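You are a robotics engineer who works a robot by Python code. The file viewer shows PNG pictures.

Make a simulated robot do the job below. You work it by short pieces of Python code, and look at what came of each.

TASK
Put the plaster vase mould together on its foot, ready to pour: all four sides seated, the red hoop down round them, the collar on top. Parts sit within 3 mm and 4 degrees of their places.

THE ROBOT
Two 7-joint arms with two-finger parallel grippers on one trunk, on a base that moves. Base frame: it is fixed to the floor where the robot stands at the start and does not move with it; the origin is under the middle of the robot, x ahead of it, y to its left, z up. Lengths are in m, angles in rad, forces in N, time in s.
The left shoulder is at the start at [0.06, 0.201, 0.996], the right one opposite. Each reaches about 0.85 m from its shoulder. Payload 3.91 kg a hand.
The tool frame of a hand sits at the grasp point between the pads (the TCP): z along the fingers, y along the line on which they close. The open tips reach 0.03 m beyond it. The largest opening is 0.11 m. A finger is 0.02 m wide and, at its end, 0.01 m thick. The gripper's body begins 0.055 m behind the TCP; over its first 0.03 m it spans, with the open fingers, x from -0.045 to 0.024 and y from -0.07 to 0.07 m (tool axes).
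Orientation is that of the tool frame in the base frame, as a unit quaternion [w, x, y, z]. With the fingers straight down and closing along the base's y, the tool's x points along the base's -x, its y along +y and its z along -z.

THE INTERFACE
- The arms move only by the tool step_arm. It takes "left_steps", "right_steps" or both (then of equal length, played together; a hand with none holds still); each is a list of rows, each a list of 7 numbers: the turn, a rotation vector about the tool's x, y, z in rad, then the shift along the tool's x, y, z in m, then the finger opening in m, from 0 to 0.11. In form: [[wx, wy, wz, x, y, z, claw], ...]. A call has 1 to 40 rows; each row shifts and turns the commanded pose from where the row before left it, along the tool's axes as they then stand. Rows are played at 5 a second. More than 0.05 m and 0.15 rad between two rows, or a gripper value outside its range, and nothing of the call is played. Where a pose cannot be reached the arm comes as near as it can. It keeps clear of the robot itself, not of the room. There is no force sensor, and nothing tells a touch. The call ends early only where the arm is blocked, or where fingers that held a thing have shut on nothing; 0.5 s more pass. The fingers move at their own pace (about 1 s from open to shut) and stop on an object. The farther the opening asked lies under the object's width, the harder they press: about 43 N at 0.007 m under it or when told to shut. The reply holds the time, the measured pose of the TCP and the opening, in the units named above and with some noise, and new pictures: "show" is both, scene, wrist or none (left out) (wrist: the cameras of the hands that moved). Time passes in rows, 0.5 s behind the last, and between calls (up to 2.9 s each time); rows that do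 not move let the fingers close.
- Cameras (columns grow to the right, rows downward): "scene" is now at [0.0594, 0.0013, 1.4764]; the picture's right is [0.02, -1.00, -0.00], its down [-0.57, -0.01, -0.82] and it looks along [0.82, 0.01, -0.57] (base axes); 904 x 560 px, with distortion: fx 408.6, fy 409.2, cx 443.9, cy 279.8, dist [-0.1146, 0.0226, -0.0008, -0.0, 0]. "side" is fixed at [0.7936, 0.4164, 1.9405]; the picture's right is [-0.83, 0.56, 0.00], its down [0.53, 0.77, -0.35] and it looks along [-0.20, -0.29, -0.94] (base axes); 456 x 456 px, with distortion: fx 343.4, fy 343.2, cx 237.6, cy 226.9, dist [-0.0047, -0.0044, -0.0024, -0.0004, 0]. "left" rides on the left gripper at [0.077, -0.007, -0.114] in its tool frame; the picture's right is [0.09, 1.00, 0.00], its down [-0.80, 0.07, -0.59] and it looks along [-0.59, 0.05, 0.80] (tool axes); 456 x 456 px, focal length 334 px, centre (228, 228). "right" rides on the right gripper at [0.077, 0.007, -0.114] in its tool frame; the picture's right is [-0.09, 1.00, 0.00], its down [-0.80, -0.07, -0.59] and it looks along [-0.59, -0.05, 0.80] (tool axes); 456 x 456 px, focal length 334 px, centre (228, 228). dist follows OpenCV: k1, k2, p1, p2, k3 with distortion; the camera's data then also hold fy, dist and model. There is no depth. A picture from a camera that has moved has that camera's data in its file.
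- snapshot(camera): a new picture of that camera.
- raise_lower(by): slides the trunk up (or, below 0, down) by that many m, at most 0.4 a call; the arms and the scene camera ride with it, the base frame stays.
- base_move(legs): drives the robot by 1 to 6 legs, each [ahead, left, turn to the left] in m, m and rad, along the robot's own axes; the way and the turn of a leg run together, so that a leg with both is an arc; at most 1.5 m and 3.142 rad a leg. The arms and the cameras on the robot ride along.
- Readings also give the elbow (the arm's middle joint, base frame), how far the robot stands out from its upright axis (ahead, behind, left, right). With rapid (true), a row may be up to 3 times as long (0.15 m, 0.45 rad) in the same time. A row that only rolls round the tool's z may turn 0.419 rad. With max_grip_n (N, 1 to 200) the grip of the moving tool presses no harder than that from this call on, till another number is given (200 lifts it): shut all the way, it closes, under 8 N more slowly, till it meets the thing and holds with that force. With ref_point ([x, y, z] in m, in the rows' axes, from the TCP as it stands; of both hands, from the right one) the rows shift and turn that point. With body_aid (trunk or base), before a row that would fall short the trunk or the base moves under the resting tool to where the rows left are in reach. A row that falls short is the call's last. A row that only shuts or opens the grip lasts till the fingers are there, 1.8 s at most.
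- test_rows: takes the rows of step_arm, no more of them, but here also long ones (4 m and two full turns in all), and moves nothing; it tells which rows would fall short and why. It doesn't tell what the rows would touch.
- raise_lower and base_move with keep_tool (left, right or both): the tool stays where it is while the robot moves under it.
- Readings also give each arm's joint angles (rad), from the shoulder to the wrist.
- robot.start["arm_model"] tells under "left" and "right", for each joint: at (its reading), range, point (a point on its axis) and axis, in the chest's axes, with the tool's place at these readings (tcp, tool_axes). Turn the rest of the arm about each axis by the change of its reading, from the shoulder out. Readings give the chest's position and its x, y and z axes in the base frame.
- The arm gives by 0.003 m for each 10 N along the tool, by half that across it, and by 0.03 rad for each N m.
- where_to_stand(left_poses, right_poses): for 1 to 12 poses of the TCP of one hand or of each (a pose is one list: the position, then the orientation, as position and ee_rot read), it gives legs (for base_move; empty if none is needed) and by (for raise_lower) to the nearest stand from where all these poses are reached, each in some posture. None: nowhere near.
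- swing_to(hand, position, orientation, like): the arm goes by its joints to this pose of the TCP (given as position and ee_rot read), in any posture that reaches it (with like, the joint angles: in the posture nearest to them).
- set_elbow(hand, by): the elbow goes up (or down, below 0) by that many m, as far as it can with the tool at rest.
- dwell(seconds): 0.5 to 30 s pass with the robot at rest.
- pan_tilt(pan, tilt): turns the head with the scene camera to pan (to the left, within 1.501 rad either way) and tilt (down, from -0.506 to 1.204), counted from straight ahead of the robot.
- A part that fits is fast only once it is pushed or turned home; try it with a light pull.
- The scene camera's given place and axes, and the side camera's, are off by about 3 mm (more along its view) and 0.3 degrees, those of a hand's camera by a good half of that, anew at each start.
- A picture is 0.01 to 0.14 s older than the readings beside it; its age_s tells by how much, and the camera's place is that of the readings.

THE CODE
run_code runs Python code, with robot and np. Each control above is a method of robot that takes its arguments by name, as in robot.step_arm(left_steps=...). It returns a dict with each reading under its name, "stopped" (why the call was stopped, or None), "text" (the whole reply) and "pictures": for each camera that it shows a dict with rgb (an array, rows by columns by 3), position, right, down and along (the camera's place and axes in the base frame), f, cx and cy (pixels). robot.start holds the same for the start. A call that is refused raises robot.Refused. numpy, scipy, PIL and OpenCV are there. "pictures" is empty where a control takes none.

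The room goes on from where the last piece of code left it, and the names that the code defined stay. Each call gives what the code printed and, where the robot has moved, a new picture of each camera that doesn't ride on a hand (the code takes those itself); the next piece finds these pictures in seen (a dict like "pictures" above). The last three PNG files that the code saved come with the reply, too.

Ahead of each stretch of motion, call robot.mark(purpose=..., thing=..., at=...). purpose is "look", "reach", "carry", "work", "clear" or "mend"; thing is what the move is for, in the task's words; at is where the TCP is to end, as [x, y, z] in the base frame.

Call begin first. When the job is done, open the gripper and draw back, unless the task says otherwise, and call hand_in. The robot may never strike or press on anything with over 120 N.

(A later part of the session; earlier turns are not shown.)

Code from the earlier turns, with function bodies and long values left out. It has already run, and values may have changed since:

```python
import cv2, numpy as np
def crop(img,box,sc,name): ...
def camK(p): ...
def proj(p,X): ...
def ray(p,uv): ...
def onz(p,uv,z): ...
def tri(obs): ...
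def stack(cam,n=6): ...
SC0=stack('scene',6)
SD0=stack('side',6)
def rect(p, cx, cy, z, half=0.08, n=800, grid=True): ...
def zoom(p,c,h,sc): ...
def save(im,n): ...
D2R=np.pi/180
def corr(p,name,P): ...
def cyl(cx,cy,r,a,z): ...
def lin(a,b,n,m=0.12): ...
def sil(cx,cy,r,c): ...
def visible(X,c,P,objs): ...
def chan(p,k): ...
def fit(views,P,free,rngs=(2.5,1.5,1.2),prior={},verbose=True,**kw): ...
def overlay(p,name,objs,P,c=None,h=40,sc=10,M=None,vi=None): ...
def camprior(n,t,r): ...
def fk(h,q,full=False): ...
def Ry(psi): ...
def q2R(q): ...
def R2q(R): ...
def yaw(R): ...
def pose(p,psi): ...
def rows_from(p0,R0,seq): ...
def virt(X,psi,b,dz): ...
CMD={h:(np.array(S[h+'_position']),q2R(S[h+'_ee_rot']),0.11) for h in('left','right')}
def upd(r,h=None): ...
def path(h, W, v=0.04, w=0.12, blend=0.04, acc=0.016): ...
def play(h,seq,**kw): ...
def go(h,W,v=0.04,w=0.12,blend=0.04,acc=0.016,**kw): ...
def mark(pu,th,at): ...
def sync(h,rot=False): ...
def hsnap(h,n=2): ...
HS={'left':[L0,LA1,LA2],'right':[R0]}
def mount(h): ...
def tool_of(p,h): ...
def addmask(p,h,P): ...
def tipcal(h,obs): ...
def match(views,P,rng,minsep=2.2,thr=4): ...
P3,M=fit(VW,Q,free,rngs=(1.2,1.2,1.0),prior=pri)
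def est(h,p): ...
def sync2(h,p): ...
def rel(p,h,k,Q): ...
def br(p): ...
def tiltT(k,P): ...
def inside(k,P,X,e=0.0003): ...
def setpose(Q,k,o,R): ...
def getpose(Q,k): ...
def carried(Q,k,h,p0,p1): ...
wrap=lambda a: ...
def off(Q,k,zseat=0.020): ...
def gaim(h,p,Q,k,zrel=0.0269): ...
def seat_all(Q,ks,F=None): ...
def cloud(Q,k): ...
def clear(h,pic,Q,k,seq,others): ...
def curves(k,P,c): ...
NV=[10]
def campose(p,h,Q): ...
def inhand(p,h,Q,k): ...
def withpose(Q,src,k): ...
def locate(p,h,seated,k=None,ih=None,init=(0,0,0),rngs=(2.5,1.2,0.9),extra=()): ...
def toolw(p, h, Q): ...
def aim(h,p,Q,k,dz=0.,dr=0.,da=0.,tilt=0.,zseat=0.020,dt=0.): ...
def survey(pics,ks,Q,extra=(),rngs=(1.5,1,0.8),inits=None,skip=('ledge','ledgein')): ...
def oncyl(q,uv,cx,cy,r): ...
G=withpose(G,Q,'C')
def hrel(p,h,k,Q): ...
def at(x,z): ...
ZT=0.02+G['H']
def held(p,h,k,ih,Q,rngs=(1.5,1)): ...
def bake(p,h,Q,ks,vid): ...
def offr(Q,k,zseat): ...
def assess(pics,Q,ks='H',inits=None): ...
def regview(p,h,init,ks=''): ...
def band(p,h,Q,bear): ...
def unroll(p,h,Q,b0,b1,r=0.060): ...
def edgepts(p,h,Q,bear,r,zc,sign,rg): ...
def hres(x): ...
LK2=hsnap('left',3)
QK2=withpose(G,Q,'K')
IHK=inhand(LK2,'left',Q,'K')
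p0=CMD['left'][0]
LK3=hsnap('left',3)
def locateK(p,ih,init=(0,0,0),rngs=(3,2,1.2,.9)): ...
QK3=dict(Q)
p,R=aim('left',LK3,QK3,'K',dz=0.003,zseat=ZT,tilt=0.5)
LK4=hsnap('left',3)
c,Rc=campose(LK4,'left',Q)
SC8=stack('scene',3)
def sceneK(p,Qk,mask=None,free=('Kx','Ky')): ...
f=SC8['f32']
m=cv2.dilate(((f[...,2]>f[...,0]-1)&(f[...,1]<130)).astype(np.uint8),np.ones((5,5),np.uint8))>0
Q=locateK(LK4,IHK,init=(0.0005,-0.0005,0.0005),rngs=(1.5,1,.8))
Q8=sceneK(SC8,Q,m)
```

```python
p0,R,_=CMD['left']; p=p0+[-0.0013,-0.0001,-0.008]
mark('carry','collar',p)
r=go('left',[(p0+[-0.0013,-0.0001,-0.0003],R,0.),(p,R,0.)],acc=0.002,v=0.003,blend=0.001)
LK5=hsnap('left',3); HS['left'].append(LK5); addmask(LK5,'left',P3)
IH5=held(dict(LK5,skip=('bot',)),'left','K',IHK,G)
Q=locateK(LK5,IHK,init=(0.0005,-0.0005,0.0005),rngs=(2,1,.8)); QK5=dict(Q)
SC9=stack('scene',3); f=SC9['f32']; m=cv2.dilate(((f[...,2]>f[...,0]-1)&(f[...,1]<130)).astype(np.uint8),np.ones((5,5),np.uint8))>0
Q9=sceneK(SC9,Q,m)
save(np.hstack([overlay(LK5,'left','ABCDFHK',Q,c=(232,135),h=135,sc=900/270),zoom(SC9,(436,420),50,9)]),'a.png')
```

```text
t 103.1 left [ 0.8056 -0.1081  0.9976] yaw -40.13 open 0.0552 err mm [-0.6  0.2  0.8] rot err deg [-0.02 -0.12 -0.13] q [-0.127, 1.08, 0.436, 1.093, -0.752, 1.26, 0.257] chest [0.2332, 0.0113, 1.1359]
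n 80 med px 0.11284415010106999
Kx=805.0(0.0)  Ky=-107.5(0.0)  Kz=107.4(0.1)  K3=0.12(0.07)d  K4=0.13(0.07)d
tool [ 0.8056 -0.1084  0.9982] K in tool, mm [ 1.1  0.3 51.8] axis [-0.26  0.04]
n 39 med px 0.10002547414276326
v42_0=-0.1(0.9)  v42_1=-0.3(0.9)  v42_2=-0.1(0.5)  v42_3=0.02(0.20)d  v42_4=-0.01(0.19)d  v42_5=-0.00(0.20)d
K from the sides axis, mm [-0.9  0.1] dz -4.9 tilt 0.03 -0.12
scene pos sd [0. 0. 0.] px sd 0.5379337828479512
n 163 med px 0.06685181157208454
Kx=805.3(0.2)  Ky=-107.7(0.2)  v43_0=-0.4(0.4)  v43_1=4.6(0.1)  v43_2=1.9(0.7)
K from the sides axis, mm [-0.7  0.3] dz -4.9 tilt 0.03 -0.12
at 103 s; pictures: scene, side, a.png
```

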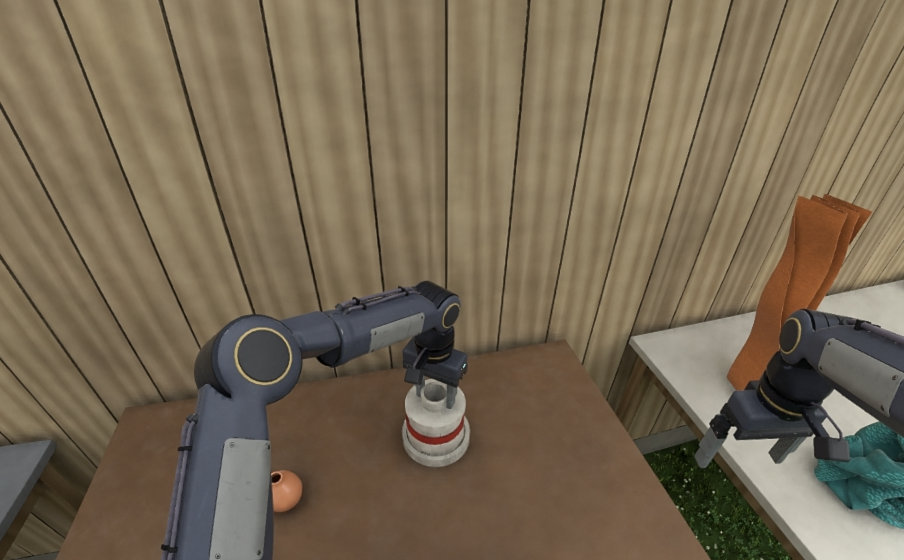

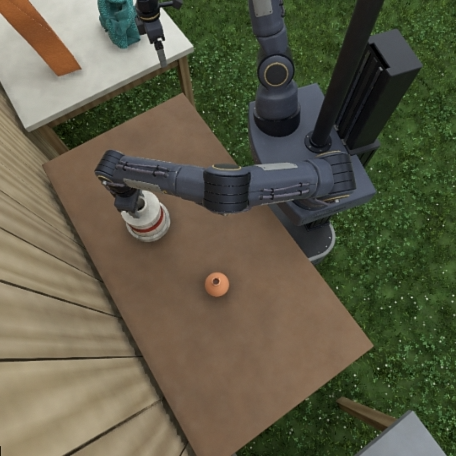

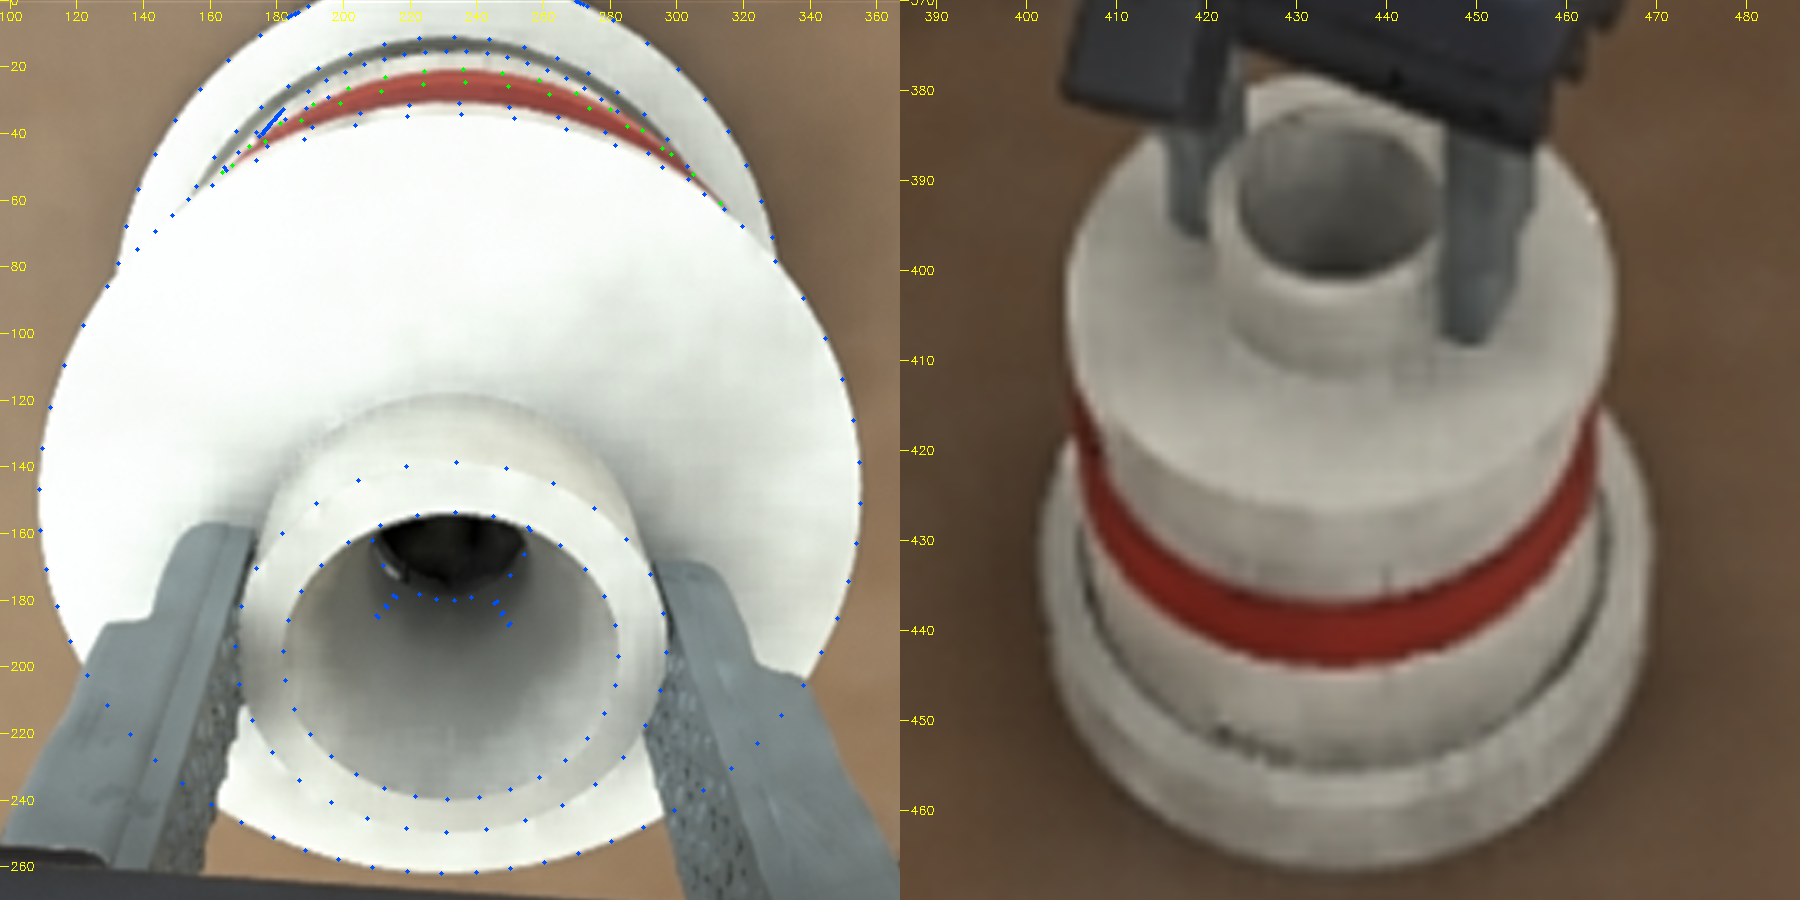

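```python
p0,R,_=CMD['left']; pe=np.array([0.65,0.08,1.12])
mark('clear','collar',pe)
r=play('left',[(p0+[0,0,0.001],R,0.08)],max_grip_n=200)
LK6=hsnap('left',2); HS['left'].append(LK6); addmask(LK6,'left',P3)
r=go('left',[(p0+[0,0,0.075],R,0.09),(pe,R,0.11)],blend=0.035)
SCF=stack('scene',5); SDF=stack('side',5)
IH6=held(dict(LK6,skip=('bot',)),'left','K',IHK,G); Q=locateK(LK6,IH6,init=(0,0,0),rngs=(2,1,.8))
Q=withpose(G,Q,'K'); pr={}
for p,vid,ini in((SCF,'vs',(-.0004,.0046,.0018)),(SDF,'vd',(-.0022,.0043,.0024))):
    p['vid']=vid; p['occ']='ABCDFHK'
    for j in range(3): Q[f'{vid}_{j}']=ini[j]; pr[f'{vid}_{j}']=(ini[j],.001)
pr.update(K3=(0,.05),K4=(0,.05))
Q,M=fit([(SCF,'scene','FK'),(SDF,'side','FK')],Q,['Kx','Ky','Kz']+list(pr),rngs=(1.5,1,.8),prior=pr); offr(Q,'K',ZT)
band(SCF,'scene',Q,range(125,215,15)); band(SDF,'side',Q,range(60,150,15))
print('vase',tri([(corr(SC0,'scene',G),(354.4,315)),(corr(SD0,'side',G),(216,281))])[0], np.abs(SDF['f32'][268:300,200:234]-SD0['f32'][268:300,200:234]).mean())
save(np.hstack([zoom(SCF,(436,420),50,8),zoom(SDF,(145,216),32,12.5)]),'a.png')
```

```text
t 103.8 left [ 0.8056 -0.1081  0.9977] yaw -40.13 open 0.08 err mm [-0.6  0.2 -0.1] rot err deg [-0.02 -0.12 -0.13] q [-0.127, 1.08, 0.436, 1.093, -0.75, 1.26, 0.257] chest [0.2332, 0.0112, 1.1359]
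t 106.5 left [0.6494 0.0806 1.1219] yaw -40.13 open 0.1093 err mm [-0.6  0.6  1.9] rot err deg [-0.02 -0.12 -0.13] q [0.194, 0.243, 0.548, 1.902, -0.49, 1.201, 0.126] chest [0.2317, 0.0135, 1.1364]
scene pos sd [0.00000000e+00 0.00000000e+00 2.22044605e-16] px sd 0.6399368495696084
side pos sd [0.00000000e+00 0.00000000e+00 2.22044605e-16] px sd 0.6403621209726956
n 92 med px 0.09753189725879273
Kx=805.0(0.0)  Ky=-107.5(0.0)  Kz=107.3(0.1)  K3=0.02(0.06)d  K4=0.09(0.06)d
tool [ 0.8056 -0.1084  0.9984] K in tool, mm [ 1.1  0.4 52. ] axis [-0.16  0.08]
n 39 med px 0.08788689808170186
v44_0=-0.1(0.9)  v44_1=-0.3(0.9)  v44_2=-0.1(0.5)  v44_3=0.03(0.20)d  v44_4=-0.01(0.19)d  v44_5=-0.00(0.20)d
K from the sides axis, mm [-1.   0.2] dz -4.9 tilt 0.02 0.06
n 301 med px 0.07215003662442021
Kx=804.7(0.3)  Ky=-107.6(0.2)  Kz=107.5(0.5)  vs_0=-0.5(0.4)  vs_1=4.7(0.2)  vs_2=1.9(0.7)  vd_0=-2.2(0.2)  vd_1=4.3(0.4)  vd_2=2.4(0.8)  K3=-0.00(0.21)d  K4=0.20(0.17)d
K from the sides axis, mm [-1.3  0.4] dz -4.6 tilt -0.0 0.2
scene bearing, lower edge, upper edge (seat: 42, 62) [(125, 39.6, 57.4), (140, 39.8, 58.2), (155, 40.8, 59.2), (170, 41.0, 59.8), (185, 42.0, 60.2), (200, 42.4, 61.2)]
side bearing, lower edge, upper edge (seat: 42, 62) [(60, 40.0, 86.0), (75, 40.0, 56.2), (90, 40.2, 56.8), (105, 39.8, 56.6), (120, 38.8, 55.8), (135, 40.2, 53.6)]
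vase [0.73602672 0.20535218 0.91513515] 7.3720384
at 106 s; pictures: scene, side, a.png
```

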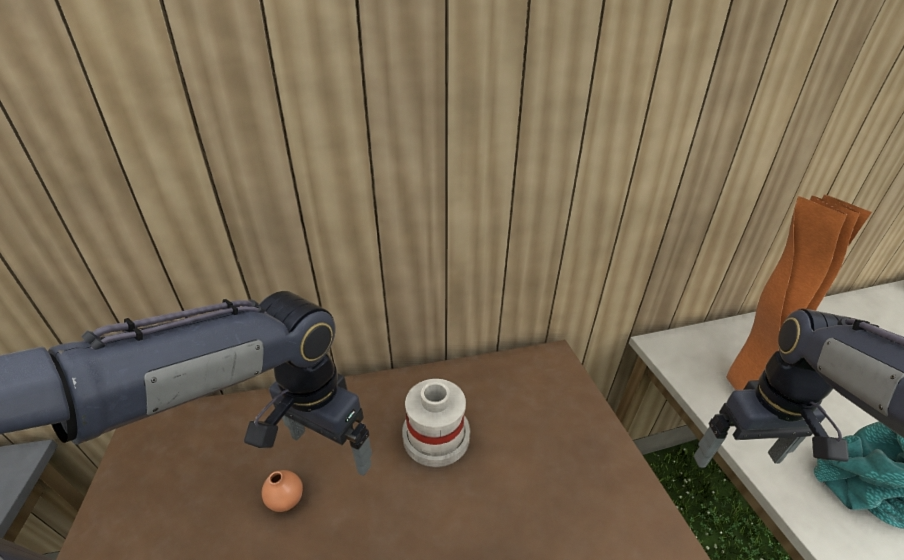

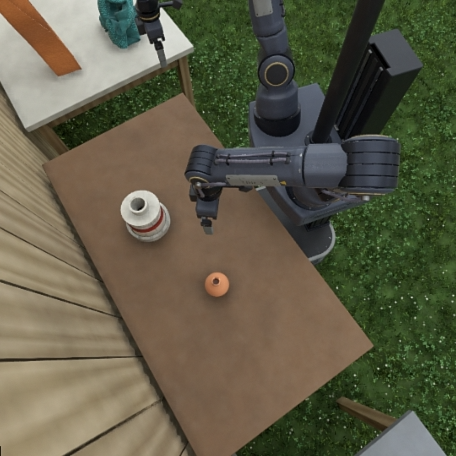

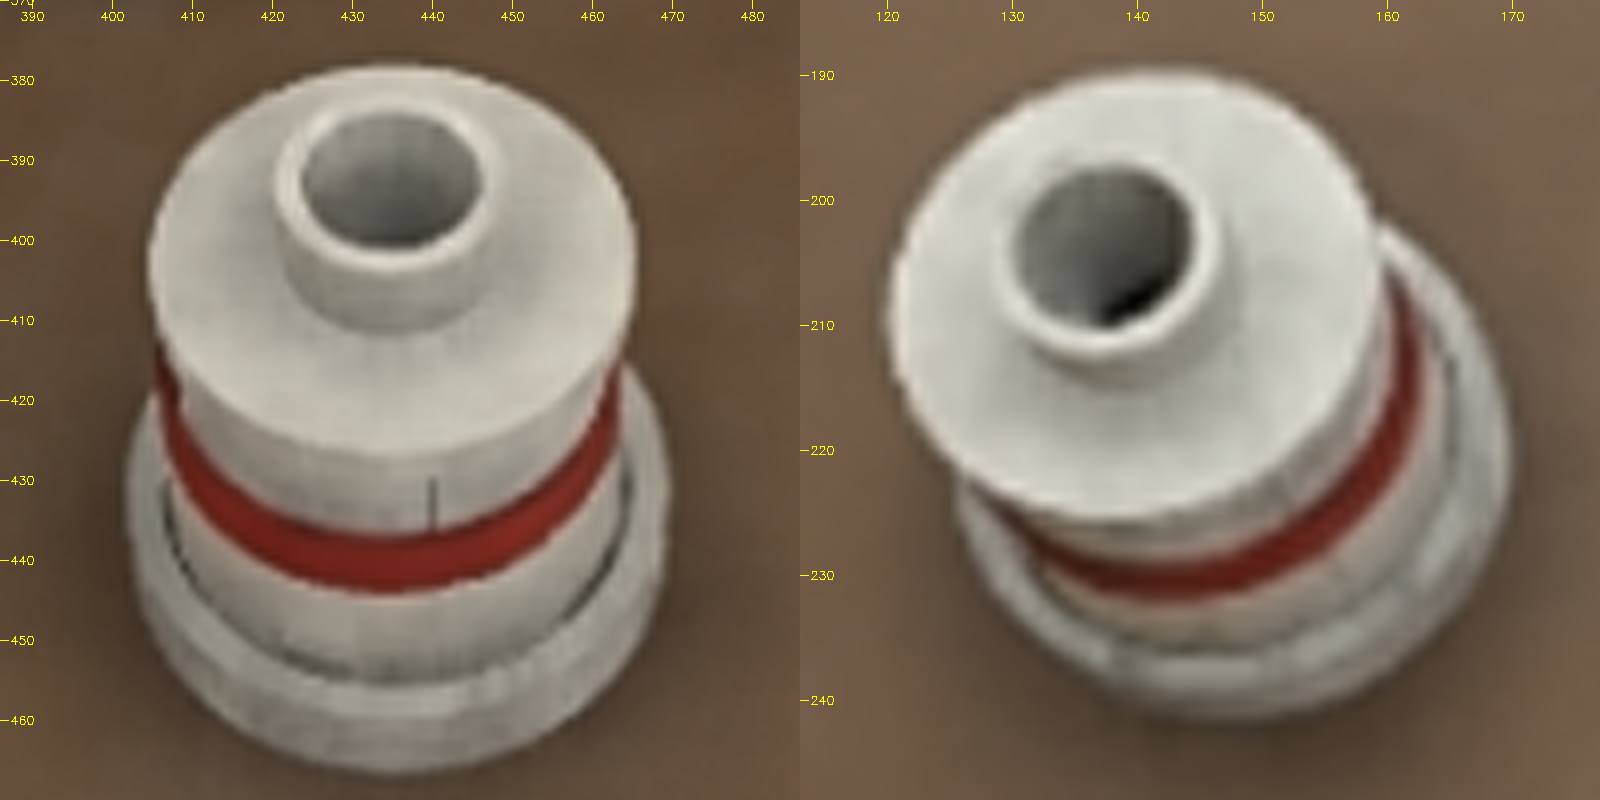

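Request:
hand_in()

```text
Handed in.
```

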